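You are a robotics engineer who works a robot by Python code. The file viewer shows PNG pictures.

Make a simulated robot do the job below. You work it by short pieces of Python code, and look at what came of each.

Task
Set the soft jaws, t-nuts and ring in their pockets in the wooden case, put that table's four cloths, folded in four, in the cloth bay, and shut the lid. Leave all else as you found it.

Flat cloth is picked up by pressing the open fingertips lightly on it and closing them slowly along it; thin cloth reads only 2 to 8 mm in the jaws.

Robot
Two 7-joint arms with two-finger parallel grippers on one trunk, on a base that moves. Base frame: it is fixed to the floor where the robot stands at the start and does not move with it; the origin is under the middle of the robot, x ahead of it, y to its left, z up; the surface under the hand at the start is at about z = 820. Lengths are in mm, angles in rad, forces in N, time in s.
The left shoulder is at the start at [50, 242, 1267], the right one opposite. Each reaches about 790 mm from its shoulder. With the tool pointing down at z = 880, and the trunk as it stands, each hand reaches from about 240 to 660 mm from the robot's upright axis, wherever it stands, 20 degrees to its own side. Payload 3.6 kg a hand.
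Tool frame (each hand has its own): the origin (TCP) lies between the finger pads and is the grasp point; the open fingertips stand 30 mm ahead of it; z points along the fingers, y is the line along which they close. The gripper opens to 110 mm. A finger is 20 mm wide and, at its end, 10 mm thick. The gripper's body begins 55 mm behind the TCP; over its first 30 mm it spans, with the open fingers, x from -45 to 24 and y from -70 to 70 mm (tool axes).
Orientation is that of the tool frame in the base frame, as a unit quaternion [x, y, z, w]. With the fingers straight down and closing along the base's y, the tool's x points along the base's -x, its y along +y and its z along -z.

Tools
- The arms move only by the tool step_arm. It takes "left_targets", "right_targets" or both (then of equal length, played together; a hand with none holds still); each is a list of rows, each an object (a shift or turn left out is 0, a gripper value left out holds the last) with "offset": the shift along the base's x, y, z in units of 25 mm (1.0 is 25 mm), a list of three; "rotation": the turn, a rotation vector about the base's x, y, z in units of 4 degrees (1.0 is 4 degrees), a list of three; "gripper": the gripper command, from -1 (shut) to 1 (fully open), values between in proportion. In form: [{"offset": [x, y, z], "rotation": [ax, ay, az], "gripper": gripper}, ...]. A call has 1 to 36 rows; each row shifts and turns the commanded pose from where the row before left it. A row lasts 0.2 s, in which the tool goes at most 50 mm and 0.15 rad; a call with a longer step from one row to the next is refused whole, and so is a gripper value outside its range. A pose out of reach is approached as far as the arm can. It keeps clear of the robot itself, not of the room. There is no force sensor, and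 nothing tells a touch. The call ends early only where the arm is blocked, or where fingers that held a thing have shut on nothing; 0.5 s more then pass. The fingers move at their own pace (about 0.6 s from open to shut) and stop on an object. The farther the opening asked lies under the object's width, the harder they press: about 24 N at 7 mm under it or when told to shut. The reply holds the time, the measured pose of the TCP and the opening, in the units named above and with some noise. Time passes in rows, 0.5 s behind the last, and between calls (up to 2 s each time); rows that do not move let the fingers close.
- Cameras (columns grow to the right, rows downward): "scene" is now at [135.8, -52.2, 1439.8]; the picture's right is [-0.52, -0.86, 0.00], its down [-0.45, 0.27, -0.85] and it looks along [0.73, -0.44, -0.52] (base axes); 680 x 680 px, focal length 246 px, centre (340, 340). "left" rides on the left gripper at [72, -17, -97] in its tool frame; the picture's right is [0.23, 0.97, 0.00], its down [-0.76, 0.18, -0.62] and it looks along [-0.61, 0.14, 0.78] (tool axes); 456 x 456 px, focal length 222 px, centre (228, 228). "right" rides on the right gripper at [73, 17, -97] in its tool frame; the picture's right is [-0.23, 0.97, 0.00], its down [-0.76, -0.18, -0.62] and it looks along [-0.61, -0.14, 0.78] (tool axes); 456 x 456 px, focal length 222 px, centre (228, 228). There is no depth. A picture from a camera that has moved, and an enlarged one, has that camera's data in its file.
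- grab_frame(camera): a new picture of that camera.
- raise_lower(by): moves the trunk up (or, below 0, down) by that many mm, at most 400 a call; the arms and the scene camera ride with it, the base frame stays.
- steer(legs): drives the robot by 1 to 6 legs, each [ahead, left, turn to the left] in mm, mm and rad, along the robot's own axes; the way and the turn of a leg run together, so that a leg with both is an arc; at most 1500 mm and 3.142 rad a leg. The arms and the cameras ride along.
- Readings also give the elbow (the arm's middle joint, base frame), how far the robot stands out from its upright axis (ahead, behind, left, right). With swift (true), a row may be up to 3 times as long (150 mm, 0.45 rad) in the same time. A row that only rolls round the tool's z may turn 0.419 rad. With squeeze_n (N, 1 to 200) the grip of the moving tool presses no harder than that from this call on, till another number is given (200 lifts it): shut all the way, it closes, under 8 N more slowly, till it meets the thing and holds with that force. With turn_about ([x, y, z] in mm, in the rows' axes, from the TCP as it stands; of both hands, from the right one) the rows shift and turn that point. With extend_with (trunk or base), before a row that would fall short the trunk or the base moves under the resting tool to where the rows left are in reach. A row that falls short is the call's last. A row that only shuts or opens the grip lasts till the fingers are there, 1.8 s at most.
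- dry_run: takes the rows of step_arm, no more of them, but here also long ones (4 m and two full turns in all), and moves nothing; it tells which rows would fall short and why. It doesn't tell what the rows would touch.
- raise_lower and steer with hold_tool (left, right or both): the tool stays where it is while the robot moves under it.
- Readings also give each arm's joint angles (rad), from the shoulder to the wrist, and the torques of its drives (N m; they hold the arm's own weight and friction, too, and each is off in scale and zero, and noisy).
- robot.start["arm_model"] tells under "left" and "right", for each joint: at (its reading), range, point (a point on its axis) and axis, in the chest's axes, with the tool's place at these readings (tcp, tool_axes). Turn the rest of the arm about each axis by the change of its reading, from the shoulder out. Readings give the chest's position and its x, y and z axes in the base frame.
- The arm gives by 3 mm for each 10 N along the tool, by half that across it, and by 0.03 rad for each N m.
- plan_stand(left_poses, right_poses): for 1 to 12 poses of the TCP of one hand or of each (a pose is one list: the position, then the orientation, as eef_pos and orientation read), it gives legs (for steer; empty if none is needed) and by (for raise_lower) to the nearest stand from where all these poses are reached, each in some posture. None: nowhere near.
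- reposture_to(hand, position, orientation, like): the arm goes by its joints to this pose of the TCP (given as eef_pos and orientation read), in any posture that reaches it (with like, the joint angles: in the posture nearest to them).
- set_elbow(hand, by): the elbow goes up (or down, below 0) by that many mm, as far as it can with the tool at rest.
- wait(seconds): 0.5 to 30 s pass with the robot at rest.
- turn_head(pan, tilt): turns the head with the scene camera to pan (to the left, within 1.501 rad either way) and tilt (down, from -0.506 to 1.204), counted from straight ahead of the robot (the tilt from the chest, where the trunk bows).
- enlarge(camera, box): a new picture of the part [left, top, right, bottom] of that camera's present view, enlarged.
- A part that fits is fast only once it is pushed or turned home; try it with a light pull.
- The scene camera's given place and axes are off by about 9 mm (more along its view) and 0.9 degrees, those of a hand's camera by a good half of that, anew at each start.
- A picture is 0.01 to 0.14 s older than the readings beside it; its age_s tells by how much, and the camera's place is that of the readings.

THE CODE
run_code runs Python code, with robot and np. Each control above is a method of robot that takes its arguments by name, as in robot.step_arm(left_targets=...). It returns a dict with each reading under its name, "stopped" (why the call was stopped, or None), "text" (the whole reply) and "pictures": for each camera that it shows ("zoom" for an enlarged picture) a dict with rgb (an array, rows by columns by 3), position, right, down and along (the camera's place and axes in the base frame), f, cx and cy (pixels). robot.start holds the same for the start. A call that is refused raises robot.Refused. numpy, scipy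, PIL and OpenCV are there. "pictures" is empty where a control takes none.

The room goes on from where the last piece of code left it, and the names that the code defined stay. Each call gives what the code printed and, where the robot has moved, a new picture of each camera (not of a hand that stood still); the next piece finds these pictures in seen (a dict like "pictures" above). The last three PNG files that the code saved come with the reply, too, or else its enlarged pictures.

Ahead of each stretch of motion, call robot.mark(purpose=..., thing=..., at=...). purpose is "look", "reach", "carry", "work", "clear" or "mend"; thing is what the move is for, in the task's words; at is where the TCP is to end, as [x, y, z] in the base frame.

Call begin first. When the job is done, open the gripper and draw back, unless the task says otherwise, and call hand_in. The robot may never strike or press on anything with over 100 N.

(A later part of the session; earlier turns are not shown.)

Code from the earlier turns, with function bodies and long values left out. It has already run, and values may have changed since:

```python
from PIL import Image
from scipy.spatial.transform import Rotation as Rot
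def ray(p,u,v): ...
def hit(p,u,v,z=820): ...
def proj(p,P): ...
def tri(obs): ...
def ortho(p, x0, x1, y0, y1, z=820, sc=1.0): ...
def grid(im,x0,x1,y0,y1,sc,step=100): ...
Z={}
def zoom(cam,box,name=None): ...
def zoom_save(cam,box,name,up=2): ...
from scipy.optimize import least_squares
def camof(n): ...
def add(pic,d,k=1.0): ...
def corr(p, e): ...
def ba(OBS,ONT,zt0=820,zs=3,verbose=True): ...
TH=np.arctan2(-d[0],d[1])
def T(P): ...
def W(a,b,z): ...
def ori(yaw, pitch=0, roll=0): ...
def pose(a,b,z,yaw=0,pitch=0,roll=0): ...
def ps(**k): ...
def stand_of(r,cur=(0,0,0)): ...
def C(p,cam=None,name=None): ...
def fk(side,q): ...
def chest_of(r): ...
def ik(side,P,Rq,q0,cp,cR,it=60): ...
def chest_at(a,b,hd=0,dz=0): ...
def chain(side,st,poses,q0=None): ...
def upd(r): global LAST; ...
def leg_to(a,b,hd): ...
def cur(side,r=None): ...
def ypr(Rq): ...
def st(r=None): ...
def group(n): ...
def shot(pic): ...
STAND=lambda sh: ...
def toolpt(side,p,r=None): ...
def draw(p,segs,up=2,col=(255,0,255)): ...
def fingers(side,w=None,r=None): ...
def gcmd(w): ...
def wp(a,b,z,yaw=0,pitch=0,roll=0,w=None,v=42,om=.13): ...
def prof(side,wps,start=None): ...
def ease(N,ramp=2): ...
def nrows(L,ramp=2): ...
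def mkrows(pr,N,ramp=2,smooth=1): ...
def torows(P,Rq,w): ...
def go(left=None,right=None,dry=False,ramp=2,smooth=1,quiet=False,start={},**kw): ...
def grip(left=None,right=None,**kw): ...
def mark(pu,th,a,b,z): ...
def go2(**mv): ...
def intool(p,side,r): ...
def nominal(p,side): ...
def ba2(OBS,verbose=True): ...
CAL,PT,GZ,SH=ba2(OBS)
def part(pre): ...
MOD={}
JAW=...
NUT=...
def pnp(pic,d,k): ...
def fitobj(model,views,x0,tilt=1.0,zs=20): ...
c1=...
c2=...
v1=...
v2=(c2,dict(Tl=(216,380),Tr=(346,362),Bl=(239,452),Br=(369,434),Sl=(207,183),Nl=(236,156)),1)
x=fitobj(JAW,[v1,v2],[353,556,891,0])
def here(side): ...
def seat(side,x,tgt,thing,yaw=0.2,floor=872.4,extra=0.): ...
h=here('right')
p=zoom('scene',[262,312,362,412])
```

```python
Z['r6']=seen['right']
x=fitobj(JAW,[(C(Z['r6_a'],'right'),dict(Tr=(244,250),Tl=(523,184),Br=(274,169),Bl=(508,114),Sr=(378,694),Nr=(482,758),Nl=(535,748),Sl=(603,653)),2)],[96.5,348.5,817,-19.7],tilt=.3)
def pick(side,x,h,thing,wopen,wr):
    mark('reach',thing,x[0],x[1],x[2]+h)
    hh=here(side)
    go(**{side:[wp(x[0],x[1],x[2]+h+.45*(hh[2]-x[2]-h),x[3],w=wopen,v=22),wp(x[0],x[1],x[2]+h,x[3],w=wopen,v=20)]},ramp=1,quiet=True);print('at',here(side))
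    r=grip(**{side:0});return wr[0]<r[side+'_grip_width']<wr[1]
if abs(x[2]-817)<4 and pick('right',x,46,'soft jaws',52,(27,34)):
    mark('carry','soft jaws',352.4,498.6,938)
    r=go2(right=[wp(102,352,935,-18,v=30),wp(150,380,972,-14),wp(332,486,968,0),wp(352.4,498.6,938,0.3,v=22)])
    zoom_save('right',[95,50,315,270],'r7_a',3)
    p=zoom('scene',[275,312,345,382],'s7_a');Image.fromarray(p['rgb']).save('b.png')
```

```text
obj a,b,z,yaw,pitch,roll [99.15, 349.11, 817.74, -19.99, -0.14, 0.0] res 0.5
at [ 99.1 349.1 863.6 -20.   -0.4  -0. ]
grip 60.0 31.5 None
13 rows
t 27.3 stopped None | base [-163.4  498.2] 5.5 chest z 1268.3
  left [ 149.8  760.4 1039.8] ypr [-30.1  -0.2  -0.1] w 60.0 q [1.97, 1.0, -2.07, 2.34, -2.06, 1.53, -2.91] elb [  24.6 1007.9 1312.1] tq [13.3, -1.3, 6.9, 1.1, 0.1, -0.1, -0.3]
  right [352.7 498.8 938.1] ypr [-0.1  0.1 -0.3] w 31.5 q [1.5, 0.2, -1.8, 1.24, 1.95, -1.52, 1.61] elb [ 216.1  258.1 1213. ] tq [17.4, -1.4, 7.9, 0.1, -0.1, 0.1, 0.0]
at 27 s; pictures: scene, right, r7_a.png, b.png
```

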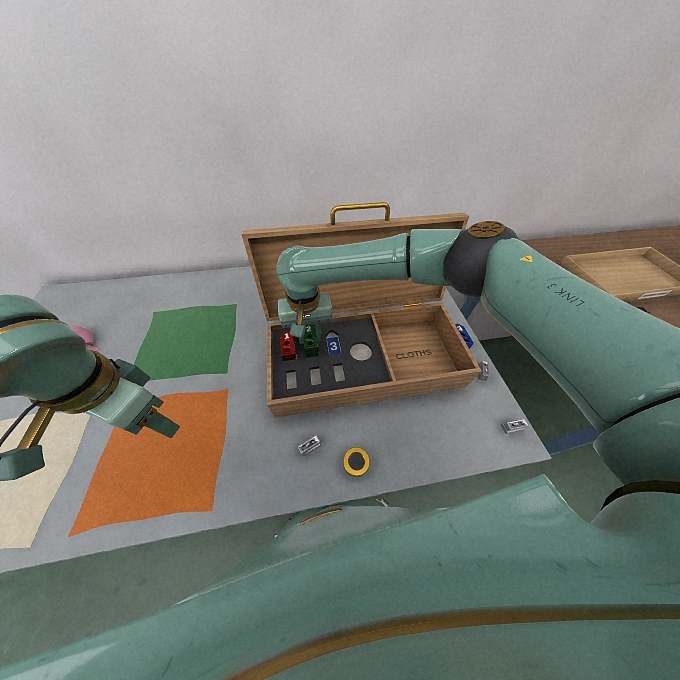

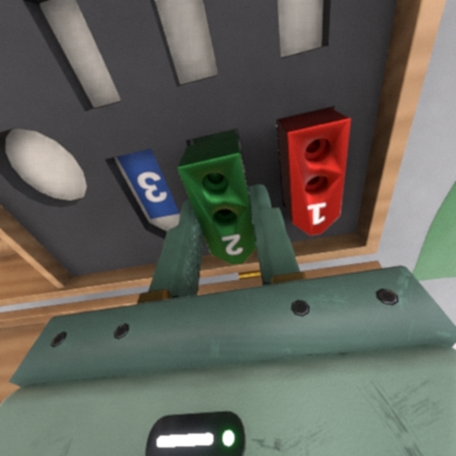

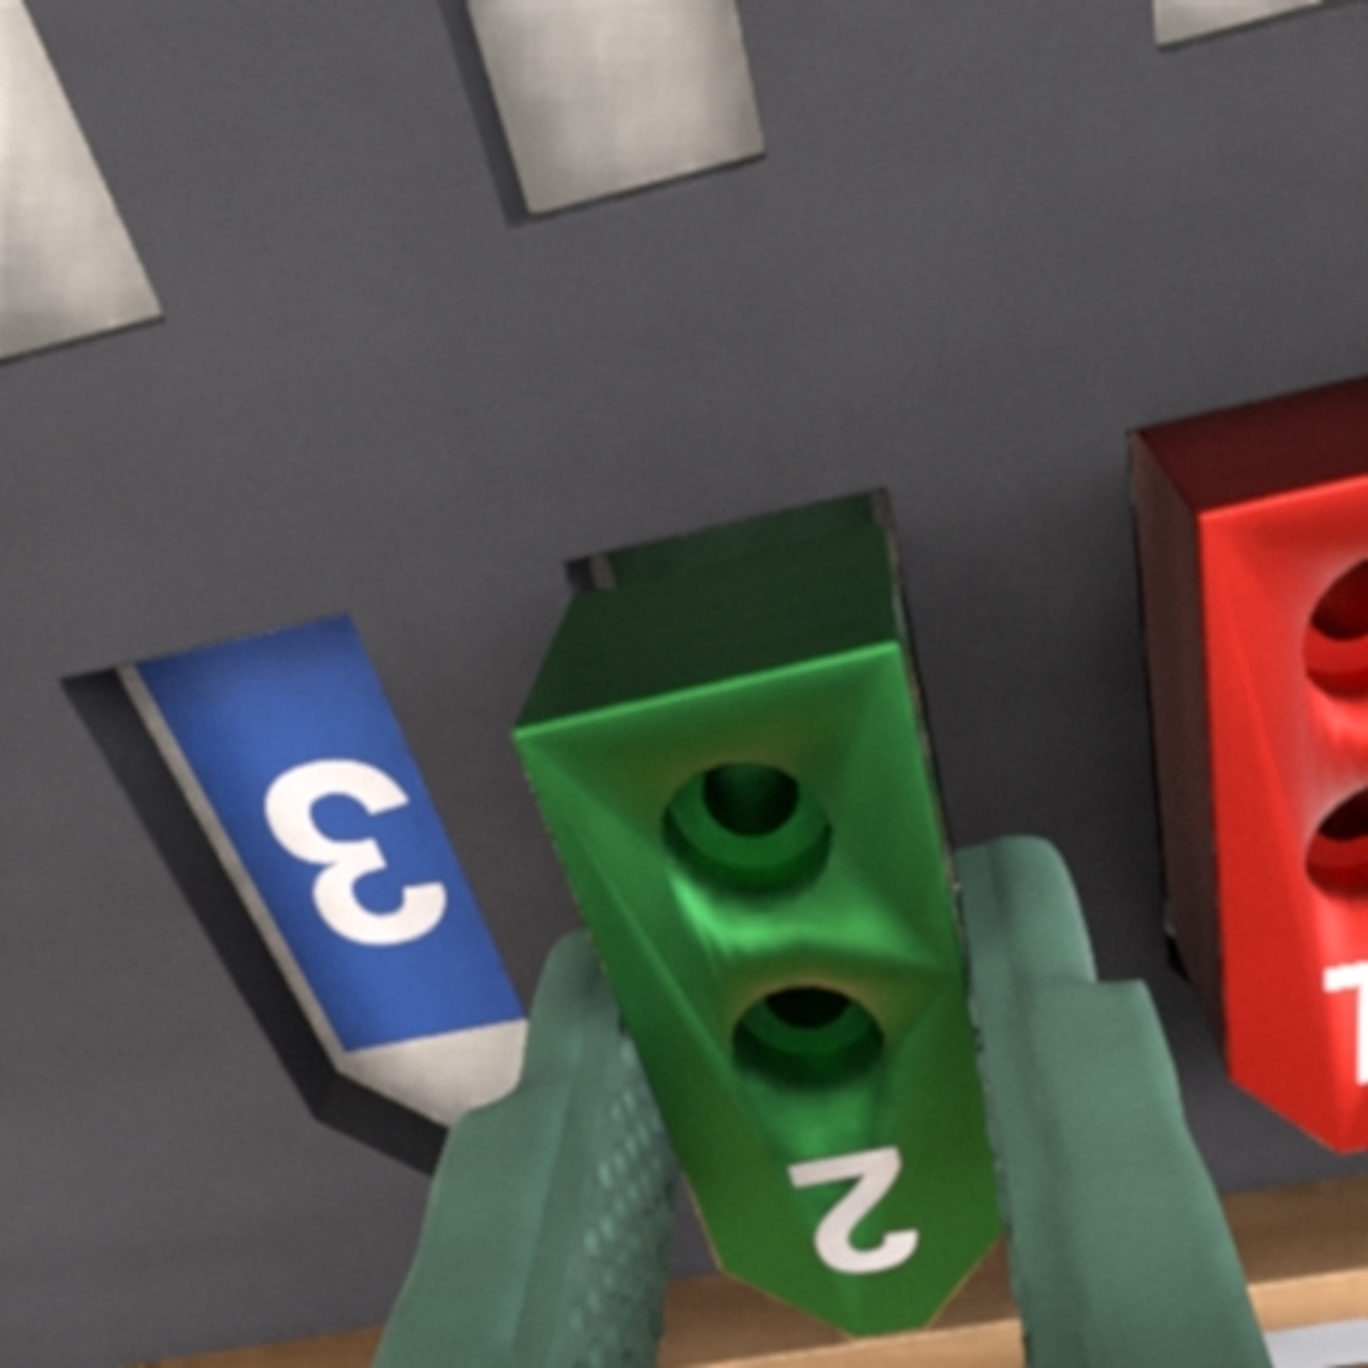

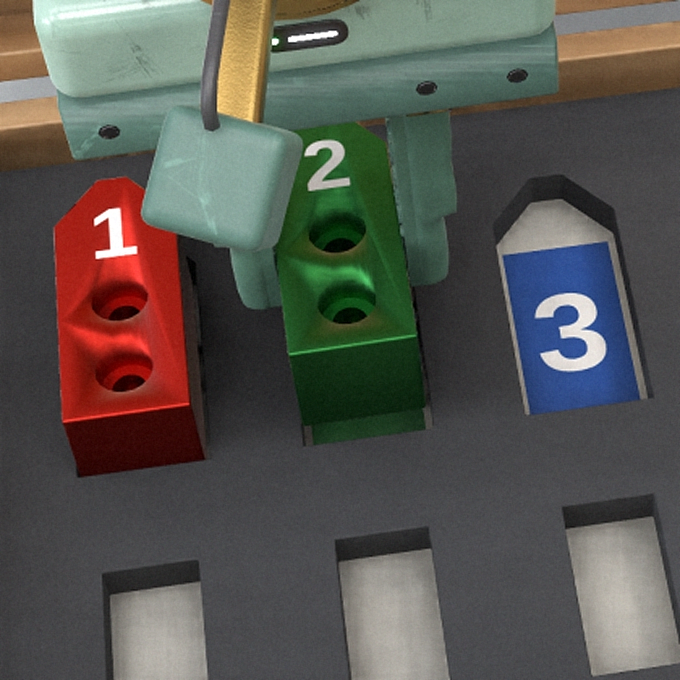

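```python
c1=pnp('r7_a',dict(j2NR=(564,562),j2NL=(887,487),j3NR=(61,681),j3NL=(349,614),j3SR=(312,1114),t2FR=(508,228),t2FL=(766,156),t3FL=(163,317),j1NR=(1127,430)),3)
c2=pnp('s7_a',dict(j2NL=(303,447),j2NR=(433,428),j3NL=(526,415),j3NR=(653,397),j3SL=(494,223),j3SR=(615,207),j3PL=(531,177),j3PR=(561,174),t1FL=(103,574),t1FR=(199,560),t2FL=(335,540),t2FR=(429,527),t3FL=(562,507),t3FR=(654,494)),1)
v1=(c1,dict(Tr=(513,733),Tl=(898,641),Br=(575,594),Bl=(884,522),Sr=(720,1269),Nr=(853,1337),Nl=(927,1329),Sl=(1006,1232)),3)
v2=(c2,dict(Tl=(289,353),Tr=(417,336),Bl=(301,425),Br=(429,407)),1)
x=fitobj(JAW,[v1,v2],[353,498,891,0])
if abs(x[0]-353.6)<3 and abs(x[1]-498.35)<3: r=seat('right',x,(353.6,498.35),'soft jaws',floor=873)
```

```text
r7_a cam corr [ 0.8 -1.6  0.9 -7.1  2.  -4.4] res 0.45
s7_a cam corr [ 3.  -2.   0.5 -3.1 -4.4  2.5] res 0.81
obj a,b,z,yaw,pitch,roll [353.31, 499.34, 891.77, 0.36, -0.86, 0.11] res 2.02
shift [  0.3  -1.  -18.8] yaw -0.15669707967740792
5 rows
t 28.5 stopped None | base [-163.4  498.2] 5.5 chest z 1268.3
  left [ 149.7  760.4 1039.9] ypr [-30.1  -0.1  -0.1] w 60.0 q [1.97, 1.0, -2.07, 2.34, -2.06, 1.53, -2.91] elb [  24.6 1007.9 1312.1] tq [13.4, -1.5, 6.9, 1.0, 0.0, -0.1, -0.2]
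  right [352.8 497.5 920.6] ypr [-0.1  0.1 -0.3] w 31.5 q [1.47, 0.19, -1.8, 1.21, 1.92, -1.5, 1.59] elb [ 214.3  260.5 1202.1] tq [15.8, -1.9, 7.3, 0.1, 0.1, 0.1, 0.0]
at 29 s; pictures: scene, right
```

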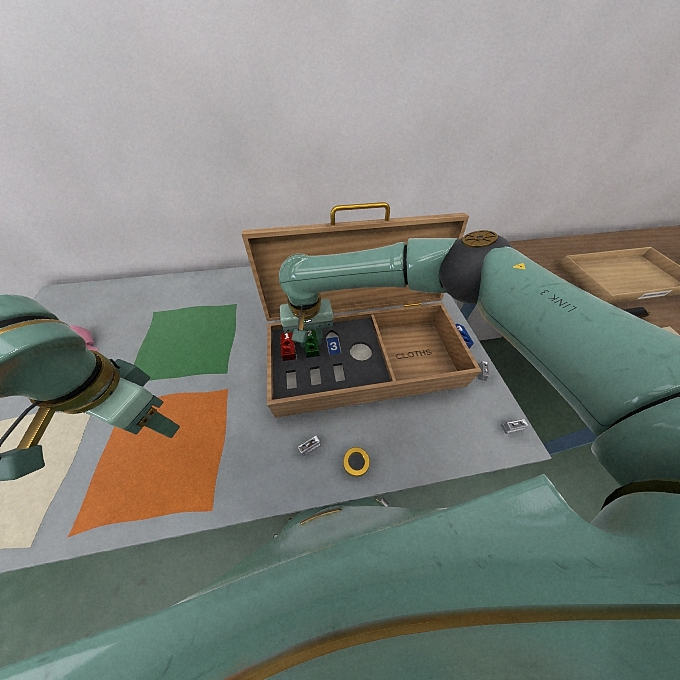

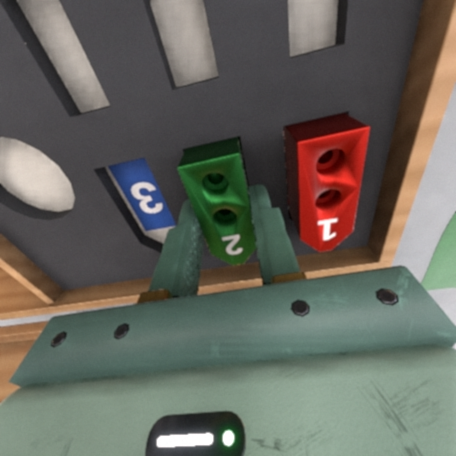

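```python
pt=corr(nominal(Z['r3_f1'],'right'),CAL['right'])
for u,v in[(840,64),(944,184),(1018,188),(1120,300),(1230,400),(1345,530),(1175,570),(1368,530)]:
    o,d=ray(pt,(u-684)/1.5,v/1.5);P=o+d*(10-o[0])/d[0];print(u,v,'thick',round(P[1]-55,1),'z',round(P[2],1))
p=zoom('scene',[275,300,345,370]);Image.fromarray(p['rgb']).save('b.png')
```

```text
840 64 thick 9.0 z 29.3
944 184 thick 9.1 z 3.8
1018 188 thick 14.1 z 1.1
1120 300 thick 13.9 z -15.9
1230 400 thick 14.8 z -28.2
1345 530 thick 14.4 z -40.6
1175 570 thick 4.3 z -41.7
1368 530 thick 15.5 z -40.8
at 29 s; pictures: b.png
```

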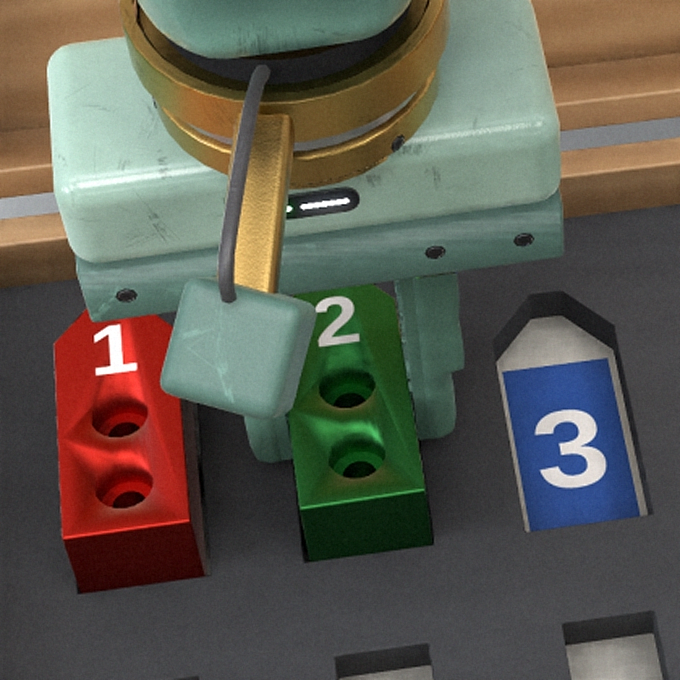

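```python
mark('clear','soft jaws',352,497,960)
r=grip(right=44)
h=here('right')
mark('reach','soft jaws',345,59,915)
r=go2(right=[wp(h[0],h[1],958,0,v=28),wp(335,440,972,0),wp(335,100,970,0),wp(345,59,950,0.2,v=30),wp(345,59,915,0.2,v=22)])
p=zoom('right',[155,100,305,250],'r8_a');Image.fromarray(p['rgb']).resize((912,912),Image.BICUBIC).save('a.png')
```

```text
grip 60.0 43.5 None
16 rows
t 33.6 stopped None | base [-163.4  498.2] 5.5 chest z 1269.1
  left [ 149.7  760.2 1039.9] ypr [-30.1  -0.2  -0.1] w 60.0 q [1.96, 1.0, -2.07, 2.34, -2.06, 1.53, -2.91] elb [  24.5 1007.9 1313.2] tq [13.4, -1.1, 6.8, 1.0, 0.1, -0.1, -0.3]
  right [345.   60.1 916.1] ypr [0.1 0.3 0.2] w 43.5 q [1.4, 1.13, -1.74, 1.34, 1.94, -1.36, 0.69] elb [  83.8    7.  1223.1] tq [12.2, 1.9, 6.9, -0.2, -0.0, -0.0, 0.0]
at 34 s; pictures: scene, right, a.png
```

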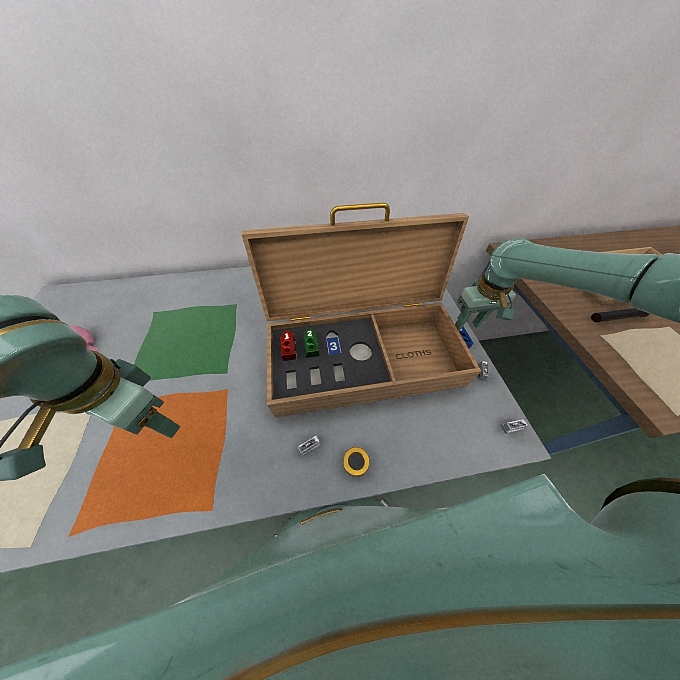

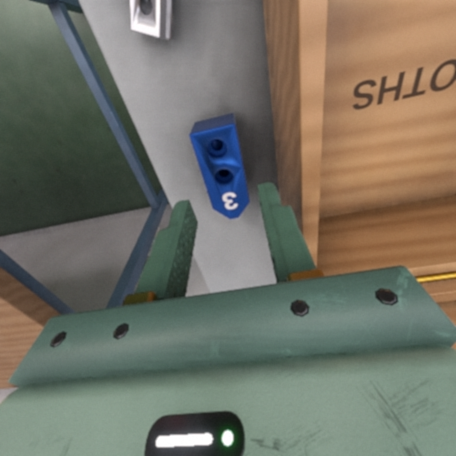

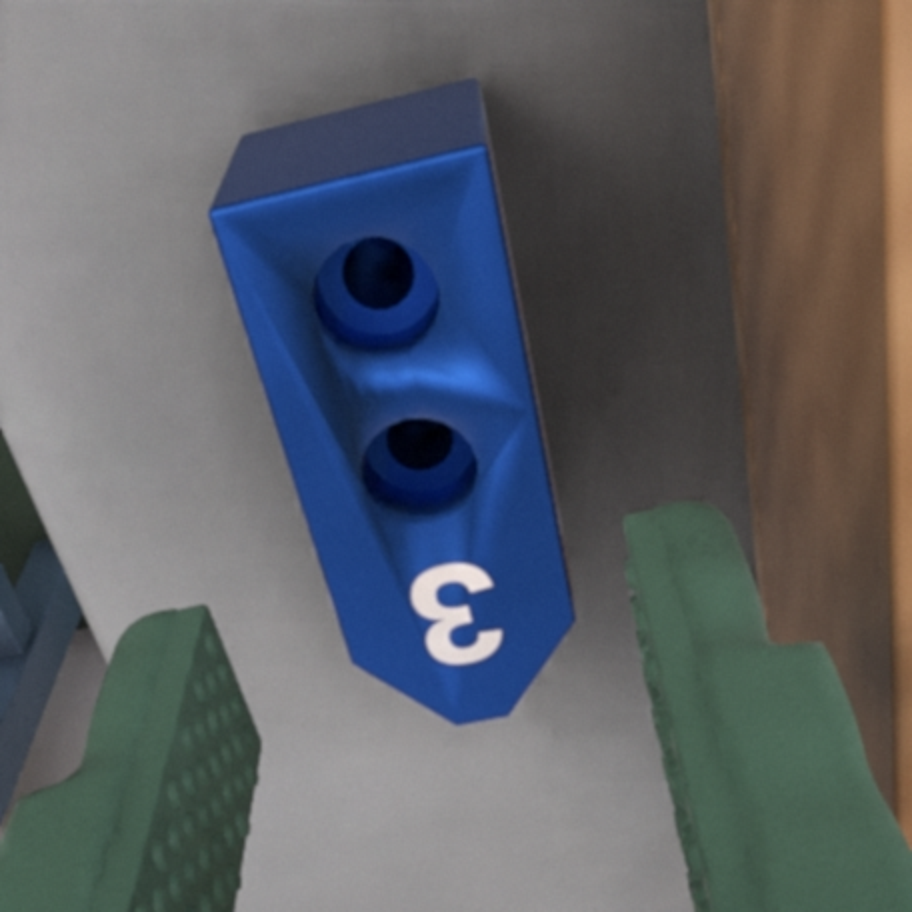

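```python
r=robot.grab_frame(camera='right');print(list(r.keys()));upd(r)
x=fitobj(JAW,[(C(Z['r8_a'],'right'),dict(Tr=(209,213),Tl=(486,144),Br=(243,135),Bl=(477,78),Sr=(352,661),Nr=(458,724),Nl=(509,715),Sl=(575,619)),2)],[345,60,817,0],tilt=.3)
if abs(x[2]-817)<4 and pick('right',x,46,'soft jaws',44,(27,34)):
    mark('carry','soft jaws',352.8,439.5,936)
    r=go2(right=[wp(x[0],x[1]-1,925,0,v=28),wp(x[0]-3,x[1],968,0),wp(335,130,975,0),wp(345,410,968,0),wp(352.8,439.5,955,0.1,v=25),wp(352.8,439.5,938,0.1,v=16)])
    zoom_save('right',[95,50,315,270],'r9_a',3)
    p=zoom('scene',[295,312,365,382],'s9_a');Image.fromarray(p['rgb']).save('b.png')
```

```text
['stopped', 'text', 'taken', 'pictures']
obj a,b,z,yaw,pitch,roll [343.3, 59.32, 818.15, -0.06, 0.04, -0.0] res 0.56
at [343.2  59.3 864.3   0.2  -0.4   0.3]
grip 60.0 31.5 None
16 rows
t 39.0 stopped None | base [-163.4  498.2] 5.5 chest z 1268.9
  left [ 149.9  760.4 1039.8] ypr [-30.1  -0.2  -0.1] w 60.0 q [1.96, 1.0, -2.07, 2.34, -2.06, 1.53, -2.91] elb [  24.5 1007.9 1313.2] tq [13.1, -0.8, 6.7, 1.0, 0.1, -0.1, -0.2]
  right [353.3 439.6 937.8] ypr [ 0.1 -0.2 -0. ] w 31.5 q [1.5, 0.37, -1.78, 1.38, 1.92, -1.52, 1.58] elb [ 210.5  202.6 1214.2] tq [17.1, -0.3, 8.0, 0.5, -0.0, 0.1, -0.0]
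at 39 s; pictures: scene, right, r9_a.png, b.png
```

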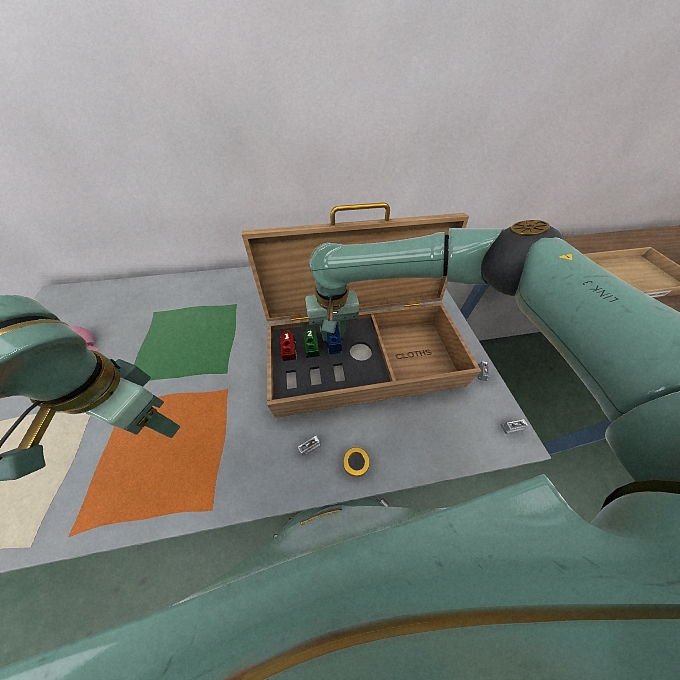

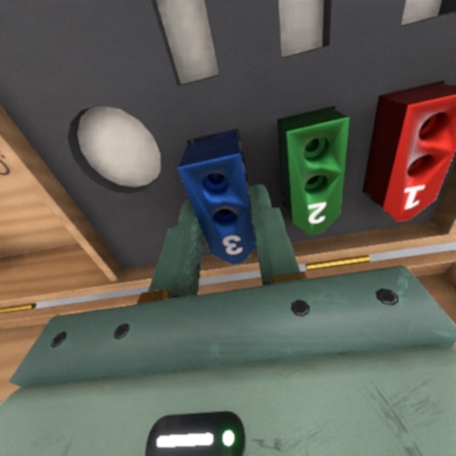

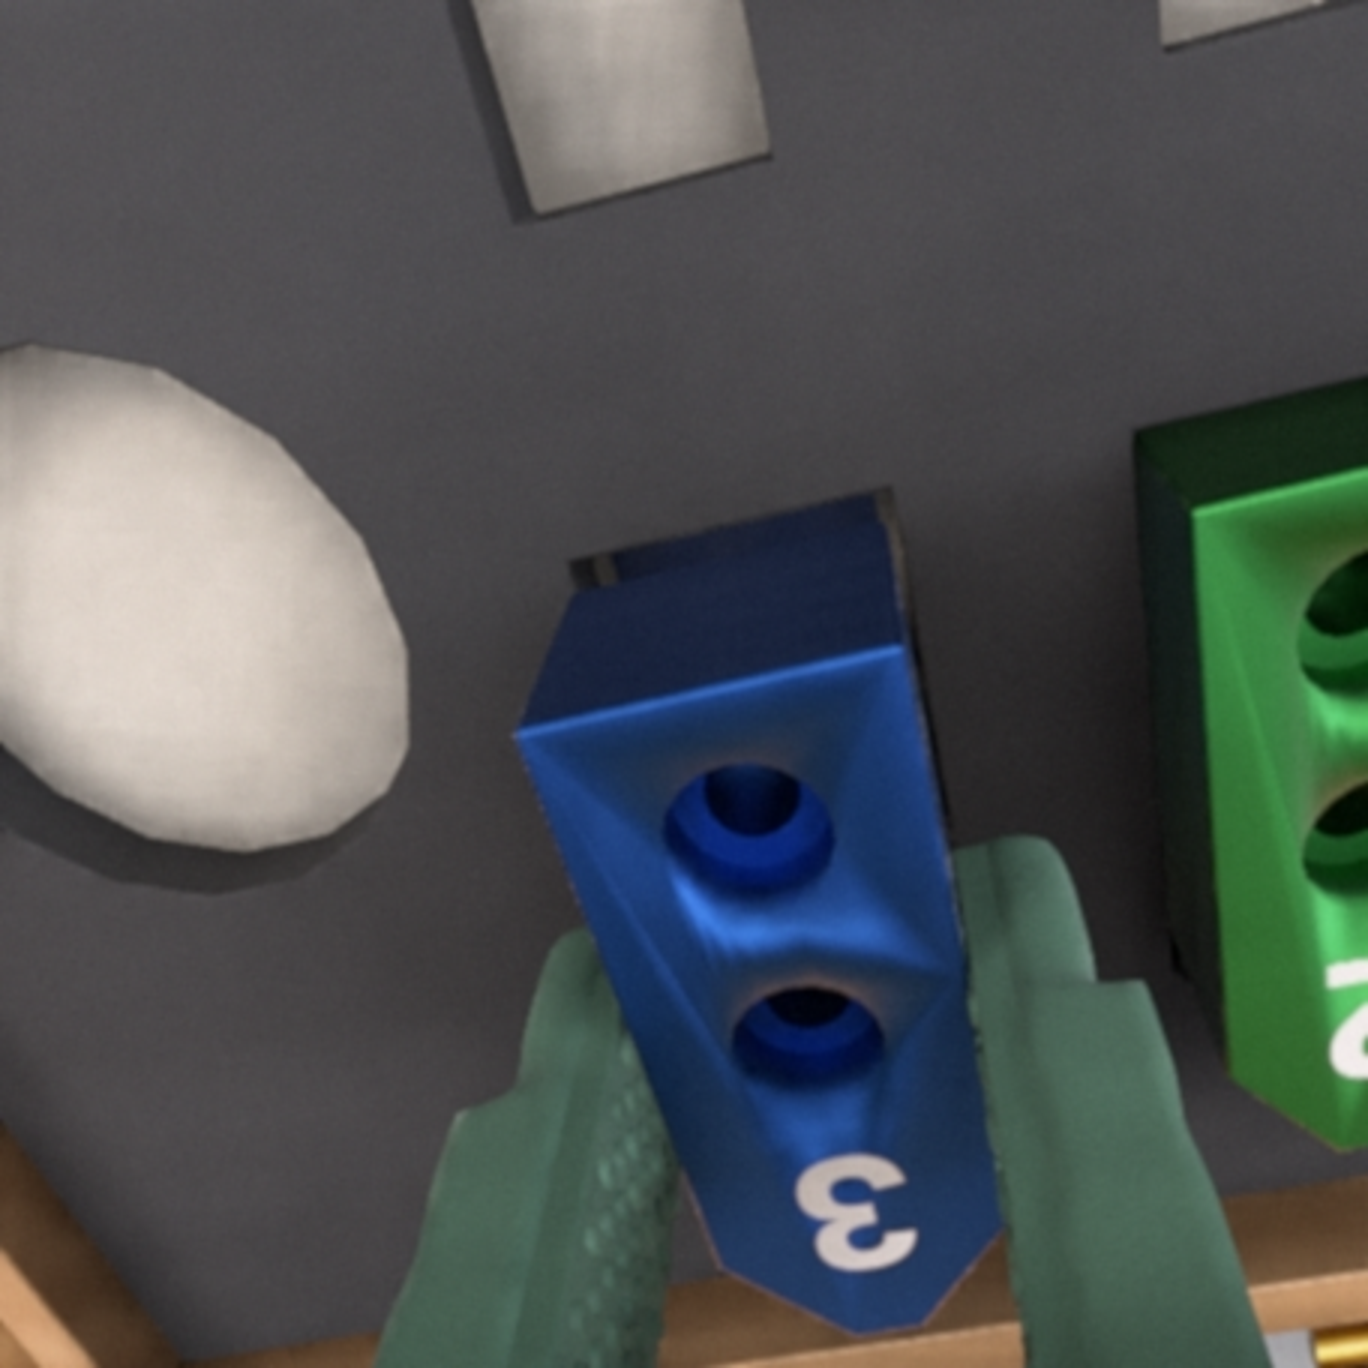

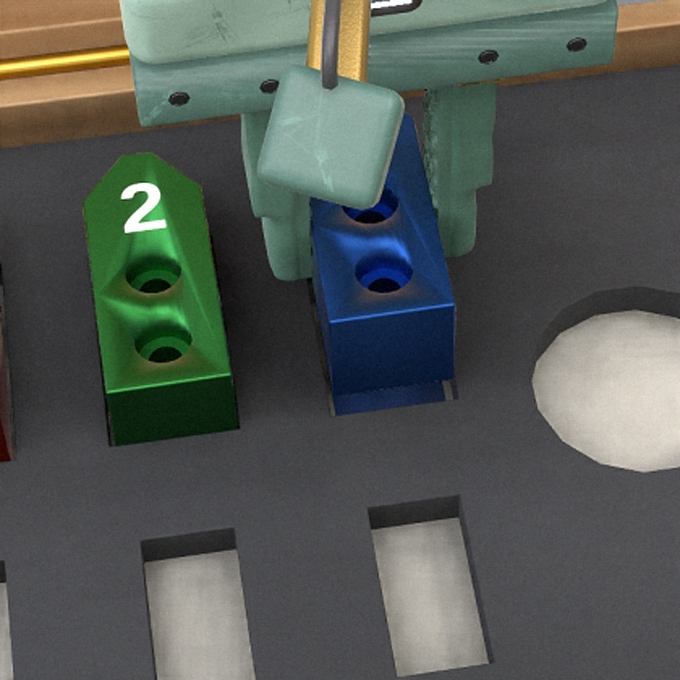

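```python
c1=pnp('r9_a',dict(j3NR=(568,562),j3NL=(891,486),t3FR=(512,227),t3FL=(772,157),j2NR=(1133,430)),3)
c2=pnp('s9_a',dict(j2NL=(109,447),j2NR=(239,428),j3NL=(332,416),j3NR=(459,398),t2FL=(140,541),t2FR=(235,528),t3FL=(368,508),t3FR=(459,495),t3NL=(397,677),t3NR=(494,662)),1)
v1=(c1,dict(Tr=(514,737),Tl=(901,645),Br=(575,594),Bl=(885,522),Sr=(719,1267),Nr=(853,1335),Nl=(925,1327),Sl=(1005,1230)),3)
v2=(c2,dict(Tl=(329,321),Tr=(455,304),Bl=(331,395),Br=(453,378)),1)
x=fitobj(JAW,[v1,v2],[353,440,891,0])
if abs(x[0]-353.6)<3 and abs(x[1]-440)<3:
    r=seat('right',x,(353.6,440.0),'soft jaws',floor=873)
    h=here('right')
    if h[2]<922:
        mark('clear','soft jaws',h[0],h[1],960);r=grip(right=44)
        mark('reach','t-nuts',229,44.5,905)
        r=go2(right=[wp(h[0],h[1],958,0,v=28),wp(335,385,970,-2),wp(240,85,962,-22,w=34),wp(229,44.5,940,-25,w=34,v=30),wp(229,44.5,905,-25,v=22)])
        p=zoom('right',[165,100,295,230],'r10_a');Image.fromarray(p['rgb']).resize((912,912),Image.BICUBIC).save('a.png')
        p=zoom('scene',[272,312,372,412]);Image.fromarray(p['rgb']).save('b.png')
```

```text
r9_a cam corr [ 0.9 -1.   1.3 -1.3  0.2 -1.4] res 0.31
s9_a cam corr [ 0.2  0.2  0.3  0.5 -0.1  1.8] res 0.5
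obj a,b,z,yaw,pitch,roll [353.17, 440.22, 891.06, -0.13, 0.11, -0.0] res 1.5
shift [  0.4  -0.2 -18.1] yaw 0.33441022861883885
4 rows
t 40.3 stopped None | base [-163.4  498.2] 5.5 chest z 1269.0
  left [ 149.7  760.4 1039.8] ypr [-30.1  -0.1  -0.1] w 60.0 q [1.96, 1.0, -2.07, 2.34, -2.06, 1.53, -2.91] elb [  24.5 1007.9 1313.2] tq [13.0, -1.5, 6.6, 1.1, 0.1, -0.1, -0.3]
  right [353.9 439.9 920.2] ypr [ 0.6 -0.1 -0. ] w 31.5 q [1.46, 0.36, -1.78, 1.35, 1.88, -1.49, 1.54] elb [ 208.8  206.2 1203. ] tq [17.0, -0.2, 7.2, 0.5, -0.0, 0.1, 0.0]
grip 60.0 43.5 None
16 rows
t 44.4 stopped None | base [-163.4  498.2] 5.5 chest z 1268.9
  left [ 149.7  760.1 1039.9] ypr [-30.1  -0.1  -0.1] w 60.0 q [1.96, 1.0, -2.07, 2.34, -2.06, 1.53, -2.91] elb [  24.5 1007.9 1313.2] tq [13.3, -2.0, 6.6, 1.0, 0.1, -0.0, -0.2]
  right [228.6  44.  904.9] ypr [-25.1  -0.2  -0.2] w 34.5 q [1.38, 1.46, -1.84, 1.77, 1.76, -1.24, 1.23] elb [  -6.2  -37.4 1243.1] tq [7.2, 2.3, 6.8, 0.7, -0.0, 0.0, 0.0]
at 44 s; pictures: scene, right, a.png, b.png
```

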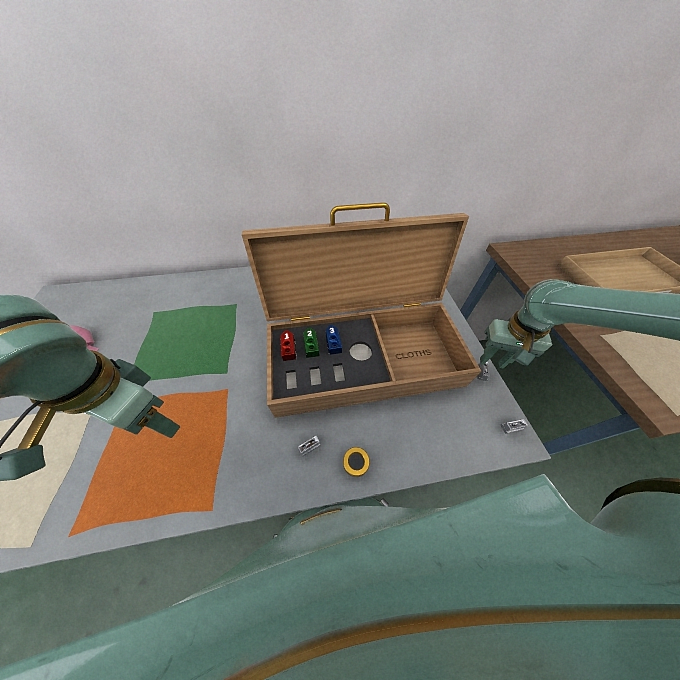

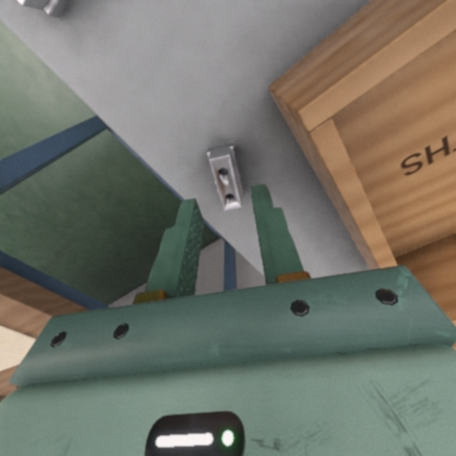

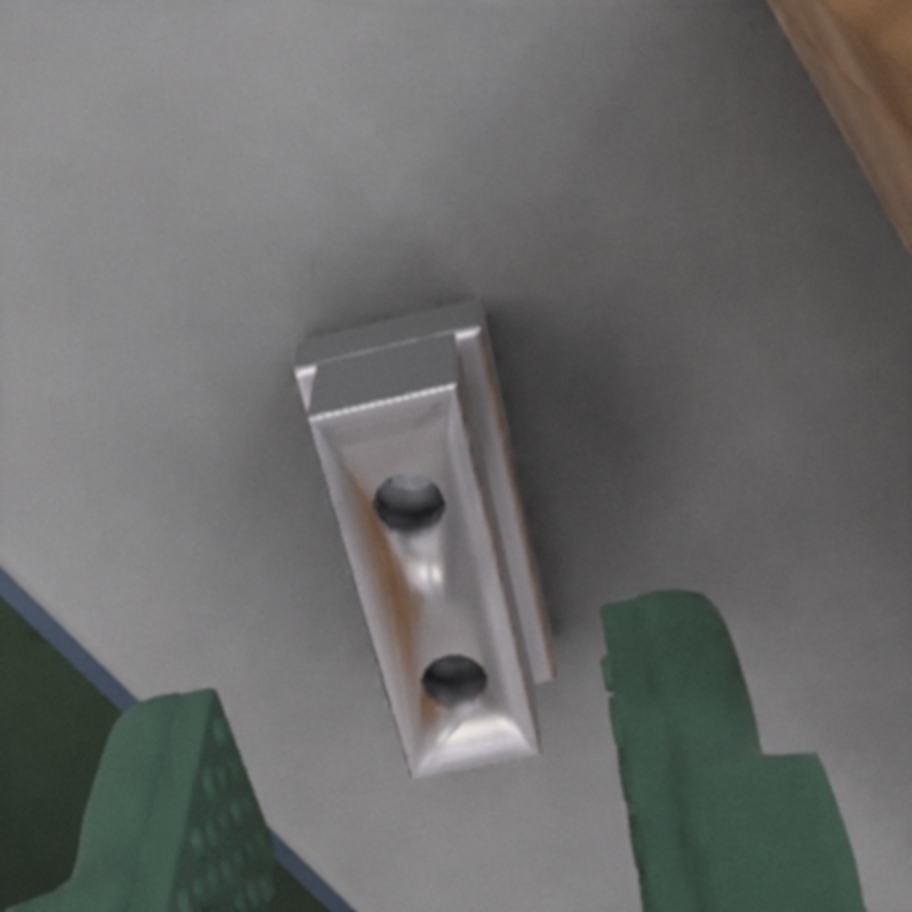

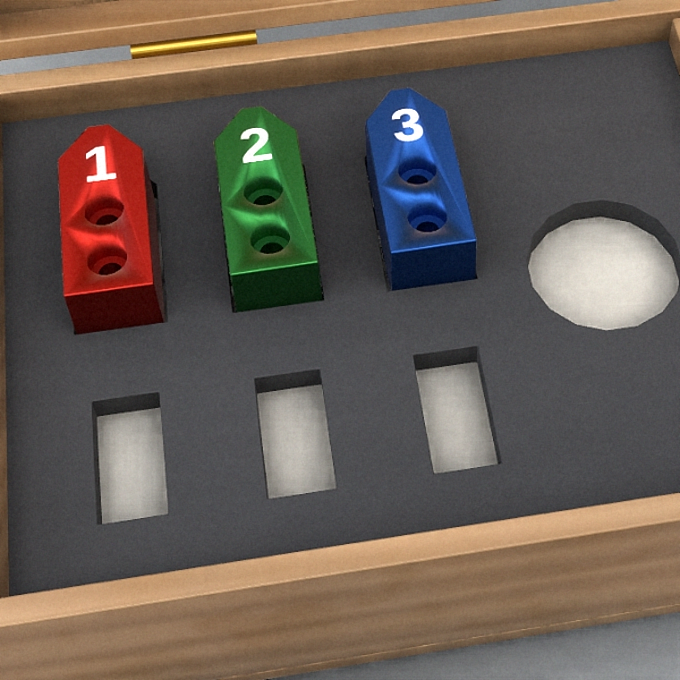

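```python
x=fitobj(NUT,[(C(Z['r10_a'],'right'),dict(Tr=(309,419),Tl=(458,384),Fr=(412,779),Fl=(541,753),Br=(299,342),Bl=(479,297)),2)],[229,45,818,-25],tilt=.3,zs=1.5)
if abs(x[2]-818)<3 and pick('right',x,44.5,'t-nuts',32,(11,18)):
    mark('carry','t-nuts',261,439.6,936)
    r=go2(right=[wp(x[0],x[1],925,x[3],v=28),wp(x[0],x[1]+2,965,-22),wp(235,115,972,-16),wp(258,410,962,0),wp(261,439.6,950,0.2,v=25),wp(261,439.6,936,0.2,v=16)])
    zoom_save('right',[130,80,330,280],'r11_a',3)
    p=zoom('scene',[295,340,365,410],'s11_a');Image.fromarray(p['rgb']).save('b.png')
```

```text
obj a,b,z,yaw,pitch,roll [229.89, 43.22, 819.07, -24.99, 0.54, -0.02] res 1.26
at [230.3  43.8 863.7 -25.1   0.2  -0.1]
grip 60.0 15.5 None
16 rows
t 50.1 stopped None | base [-163.4  498.2] 5.5 chest z 1267.8
  left [ 149.7  760.3 1039.9] ypr [-30.1  -0.2  -0.1] w 60.0 q [1.97, 1.0, -2.07, 2.34, -2.06, 1.53, -2.91] elb [  24.1 1008.7 1312.2] tq [13.3, -0.9, 7.0, 1.0, 0.1, -0.1, -0.2]
  right [261.  439.5 935.6] ypr [0.1 0.2 0. ] w 15.5 q [1.5, 0.48, -1.83, 1.8, 1.79, -1.52, 1.91] elb [ 202.5  170.  1214. ] tq [14.6, -0.1, 8.0, 1.4, -0.0, 0.1, 0.0]
at 50 s; pictures: scene, right, r11_a.png, b.png
```

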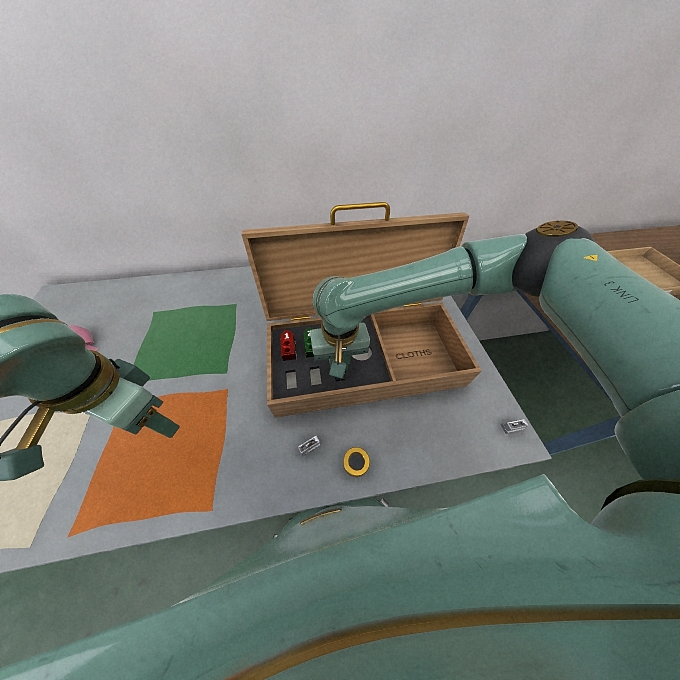

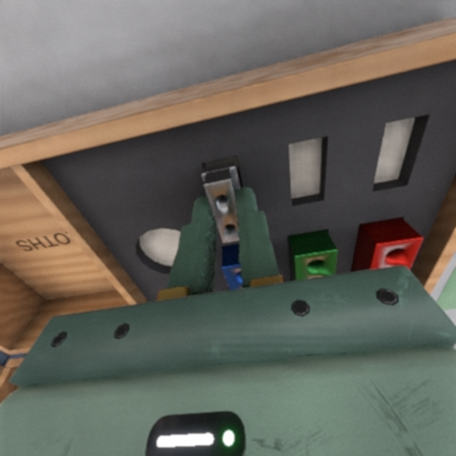

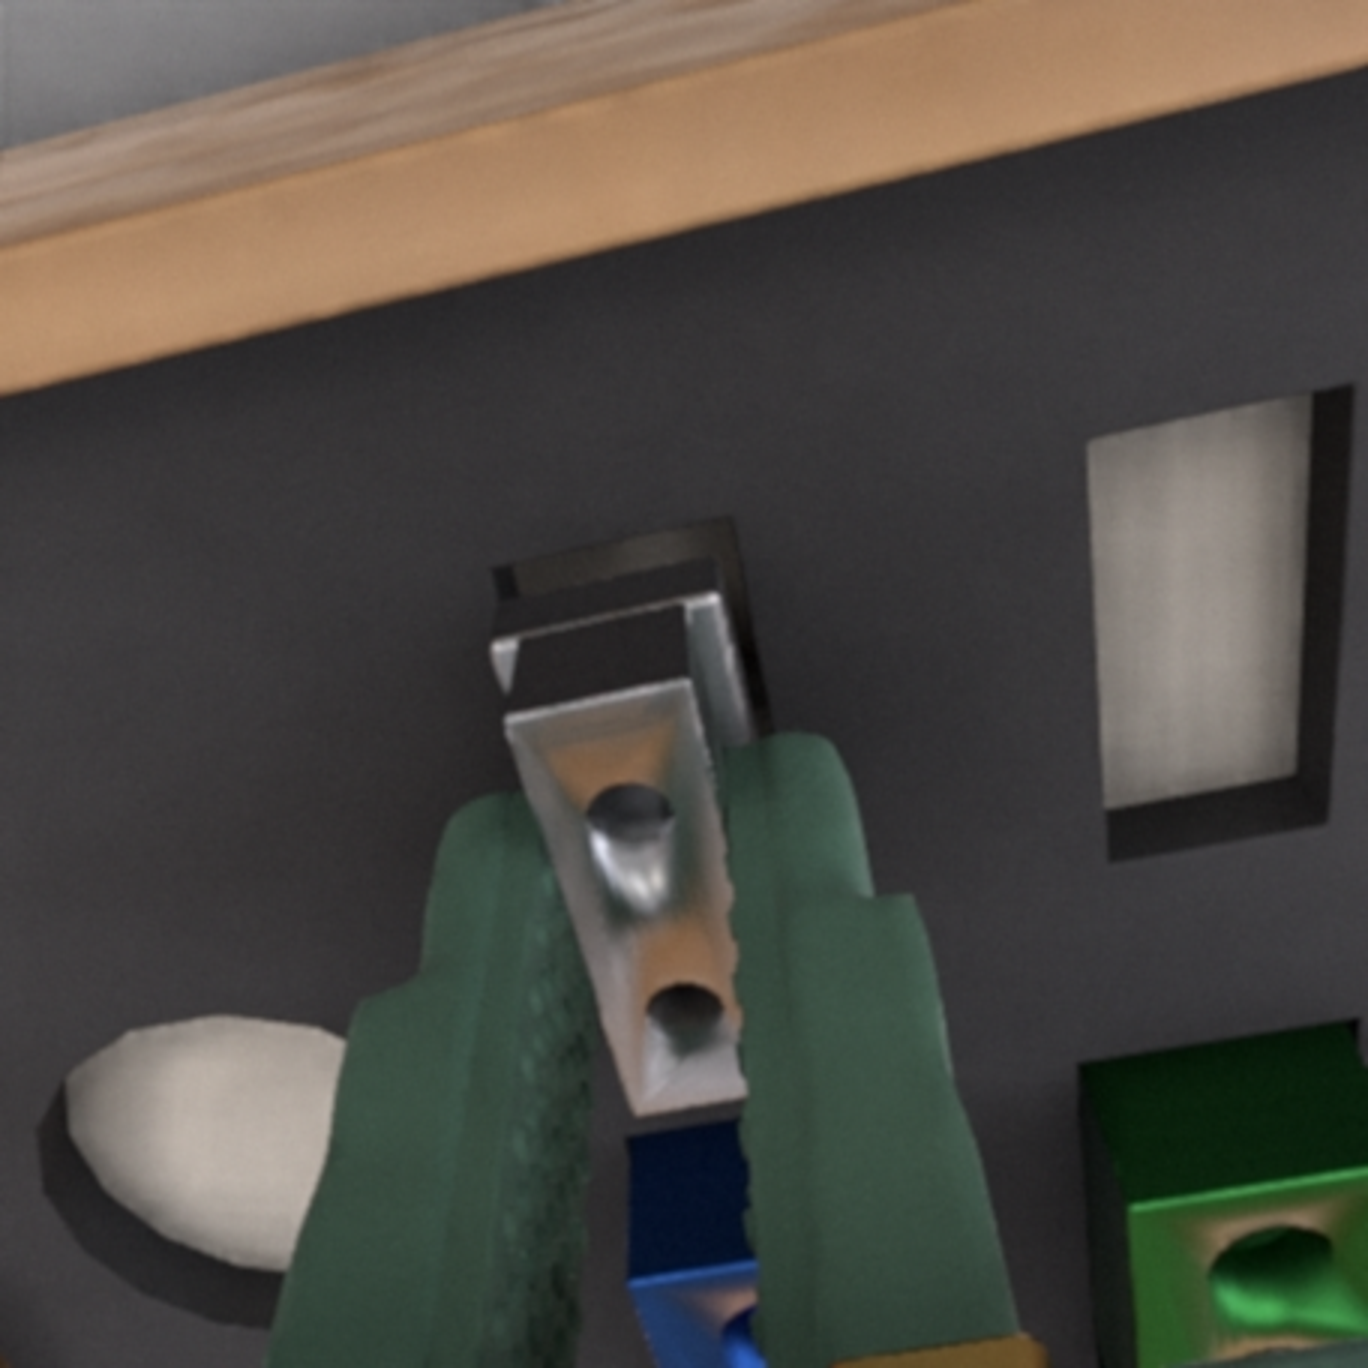

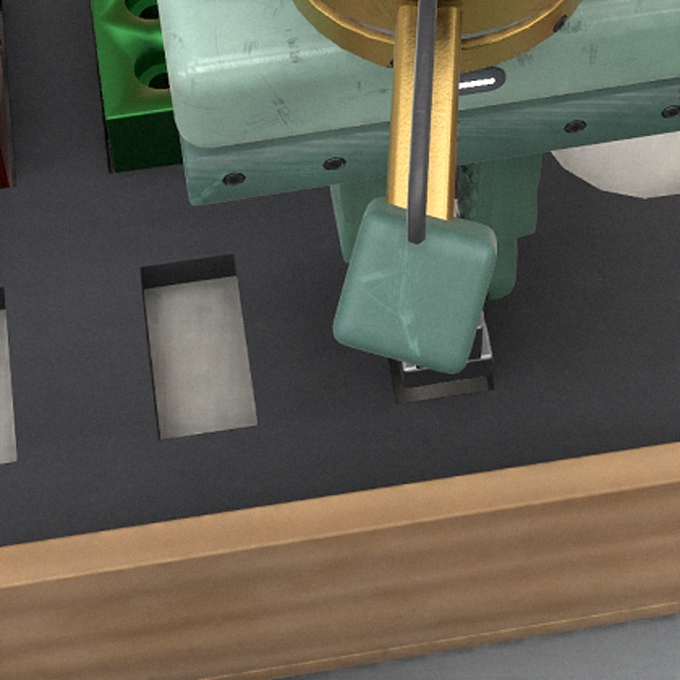

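```python
NUT['Bl']=(-22.95,10.4,0);NUT['Br']=(-22.95,-10.4,0)
c1=pnp('r11_a',dict(t3NR=(491,567),t3NL=(733,516),t2NR=(1087,441),t2NL=(1356,383),t2FL=(1330,824),t2FR=(1109,863),j2NR=(1078,1063),j3NR=(626,1136),j2NL=(1360,1018)),3)
v1=(c1,dict(Tr=(504,717),Tl=(690,677),Fr=(636,1116),Br=(499,603),Bl=(713,556)),3)
x=fitobj(NUT,[v1],[261,440,890.3,0],zs=.7,tilt=.5)
if abs(x[0]-260.9)<2.5 and abs(x[1]-440)<2.5: r=seat('right',x,(260.9,440.0),'t-nuts',floor=873)
```

```text
r11_a cam corr [ 0.4 -1.9  0.3 -1.4 -0.8 -7.6] res 0.25
obj a,b,z,yaw,pitch,roll [260.34, 439.64, 890.62, 0.31, 0.07, -0.2] res 0.7
shift [  0.6   0.4 -17.6] yaw -0.10501903461302764
4 rows
t 51.1 stopped None | base [-163.4  498.2] 5.5 chest z 1267.9
  left [ 149.4  760.3 1040.1] ypr [-30.1  -0.1  -0.1] w 60.0 q [1.97, 1.0, -2.07, 2.34, -2.06, 1.53, -2.91] elb [  24.1 1008.7 1312.2] tq [12.7, -1.7, 6.4, 0.9, 0.0, -0.1, -0.2]
  right [261.4 439.8 919.4] ypr [0.1 0.1 0. ] w 15.5 q [1.46, 0.47, -1.84, 1.77, 1.76, -1.5, 1.89] elb [ 201.4  172.7 1203.1] tq [12.7, -0.6, 6.8, 0.6, -0.1, 0.2, -0.0]
at 51 s; pictures: scene, right
```

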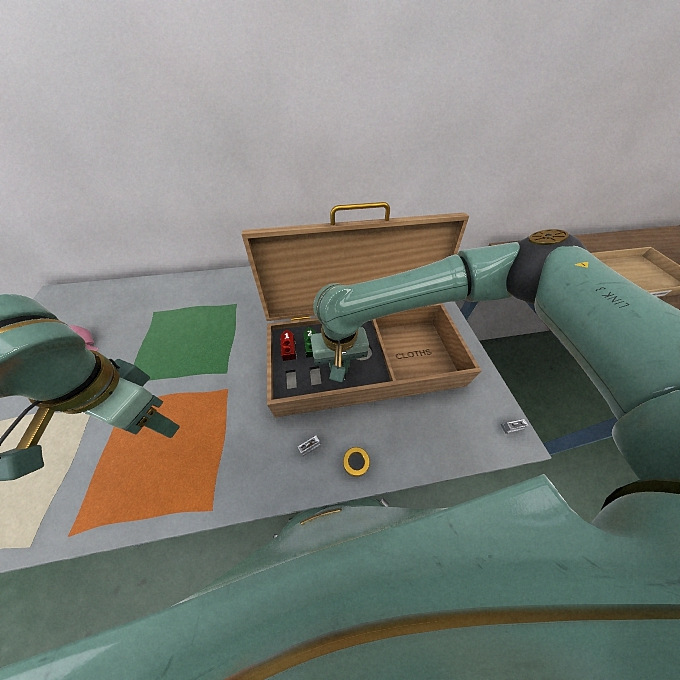

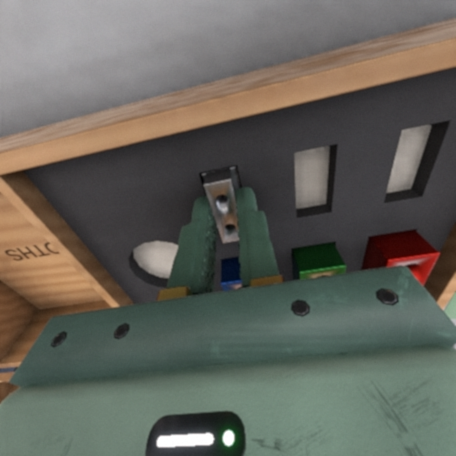

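```python
h=here('right')
mark('clear','t-nuts',h[0],h[1],955);r=grip(right=32)
mark('reach','t-nuts',81,46.5,905)
r=go2(right=[wp(h[0],h[1],955,0,v=28),wp(240,380,968,-8),wp(130,130,960,-68),wp(83,50,930,-86),wp(81,46.5,905,-88.6,v=22)],
      left=[wp(145,680,1010,-35,w=45),wp(122,560,945,-62,w=34),wp(118,532,905,-68.3,w=34,v=25)])
if r:
    for sd in('right','left'):
        p=zoom(sd,[165,100,295,230],sd[0]+'12_a');Image.fromarray(p['rgb']).resize((912,912),Image.BICUBIC).save(sd+'.png')
    p=zoom('scene',[272,312,372,412]);Image.fromarray(p['rgb']).save('b.png')
```

```text
grip 60.0 32.5 None
17 rows
t 55.6 stopped None | base [-163.4  498.2] 5.5 chest z 1268.9
  left [117.7 531.6 905.1] ypr [-68.    0.1   0.2] w 36.0 q [1.57, 0.12, -2.1, 2.0, -2.27, 1.33, -2.81] elb [ 171.1  784.1 1227. ] tq [15.2, -0.4, 6.7, 2.4, -0.0, -0.2, -0.2]
  right [ 79.9  45.7 904.9] ypr [-88.2  -0.1   0.1] w 32.5 q [1.54, 1.89, -2.15, 2.2, 1.48, -1.18, 2.38] elb [-139.6  -47.3 1260. ] tq [1.2, 1.3, 5.9, 2.0, 0.0, -0.0, 0.0]
at 56 s; pictures: scene, right, left, right.png, left.png, b.png
```

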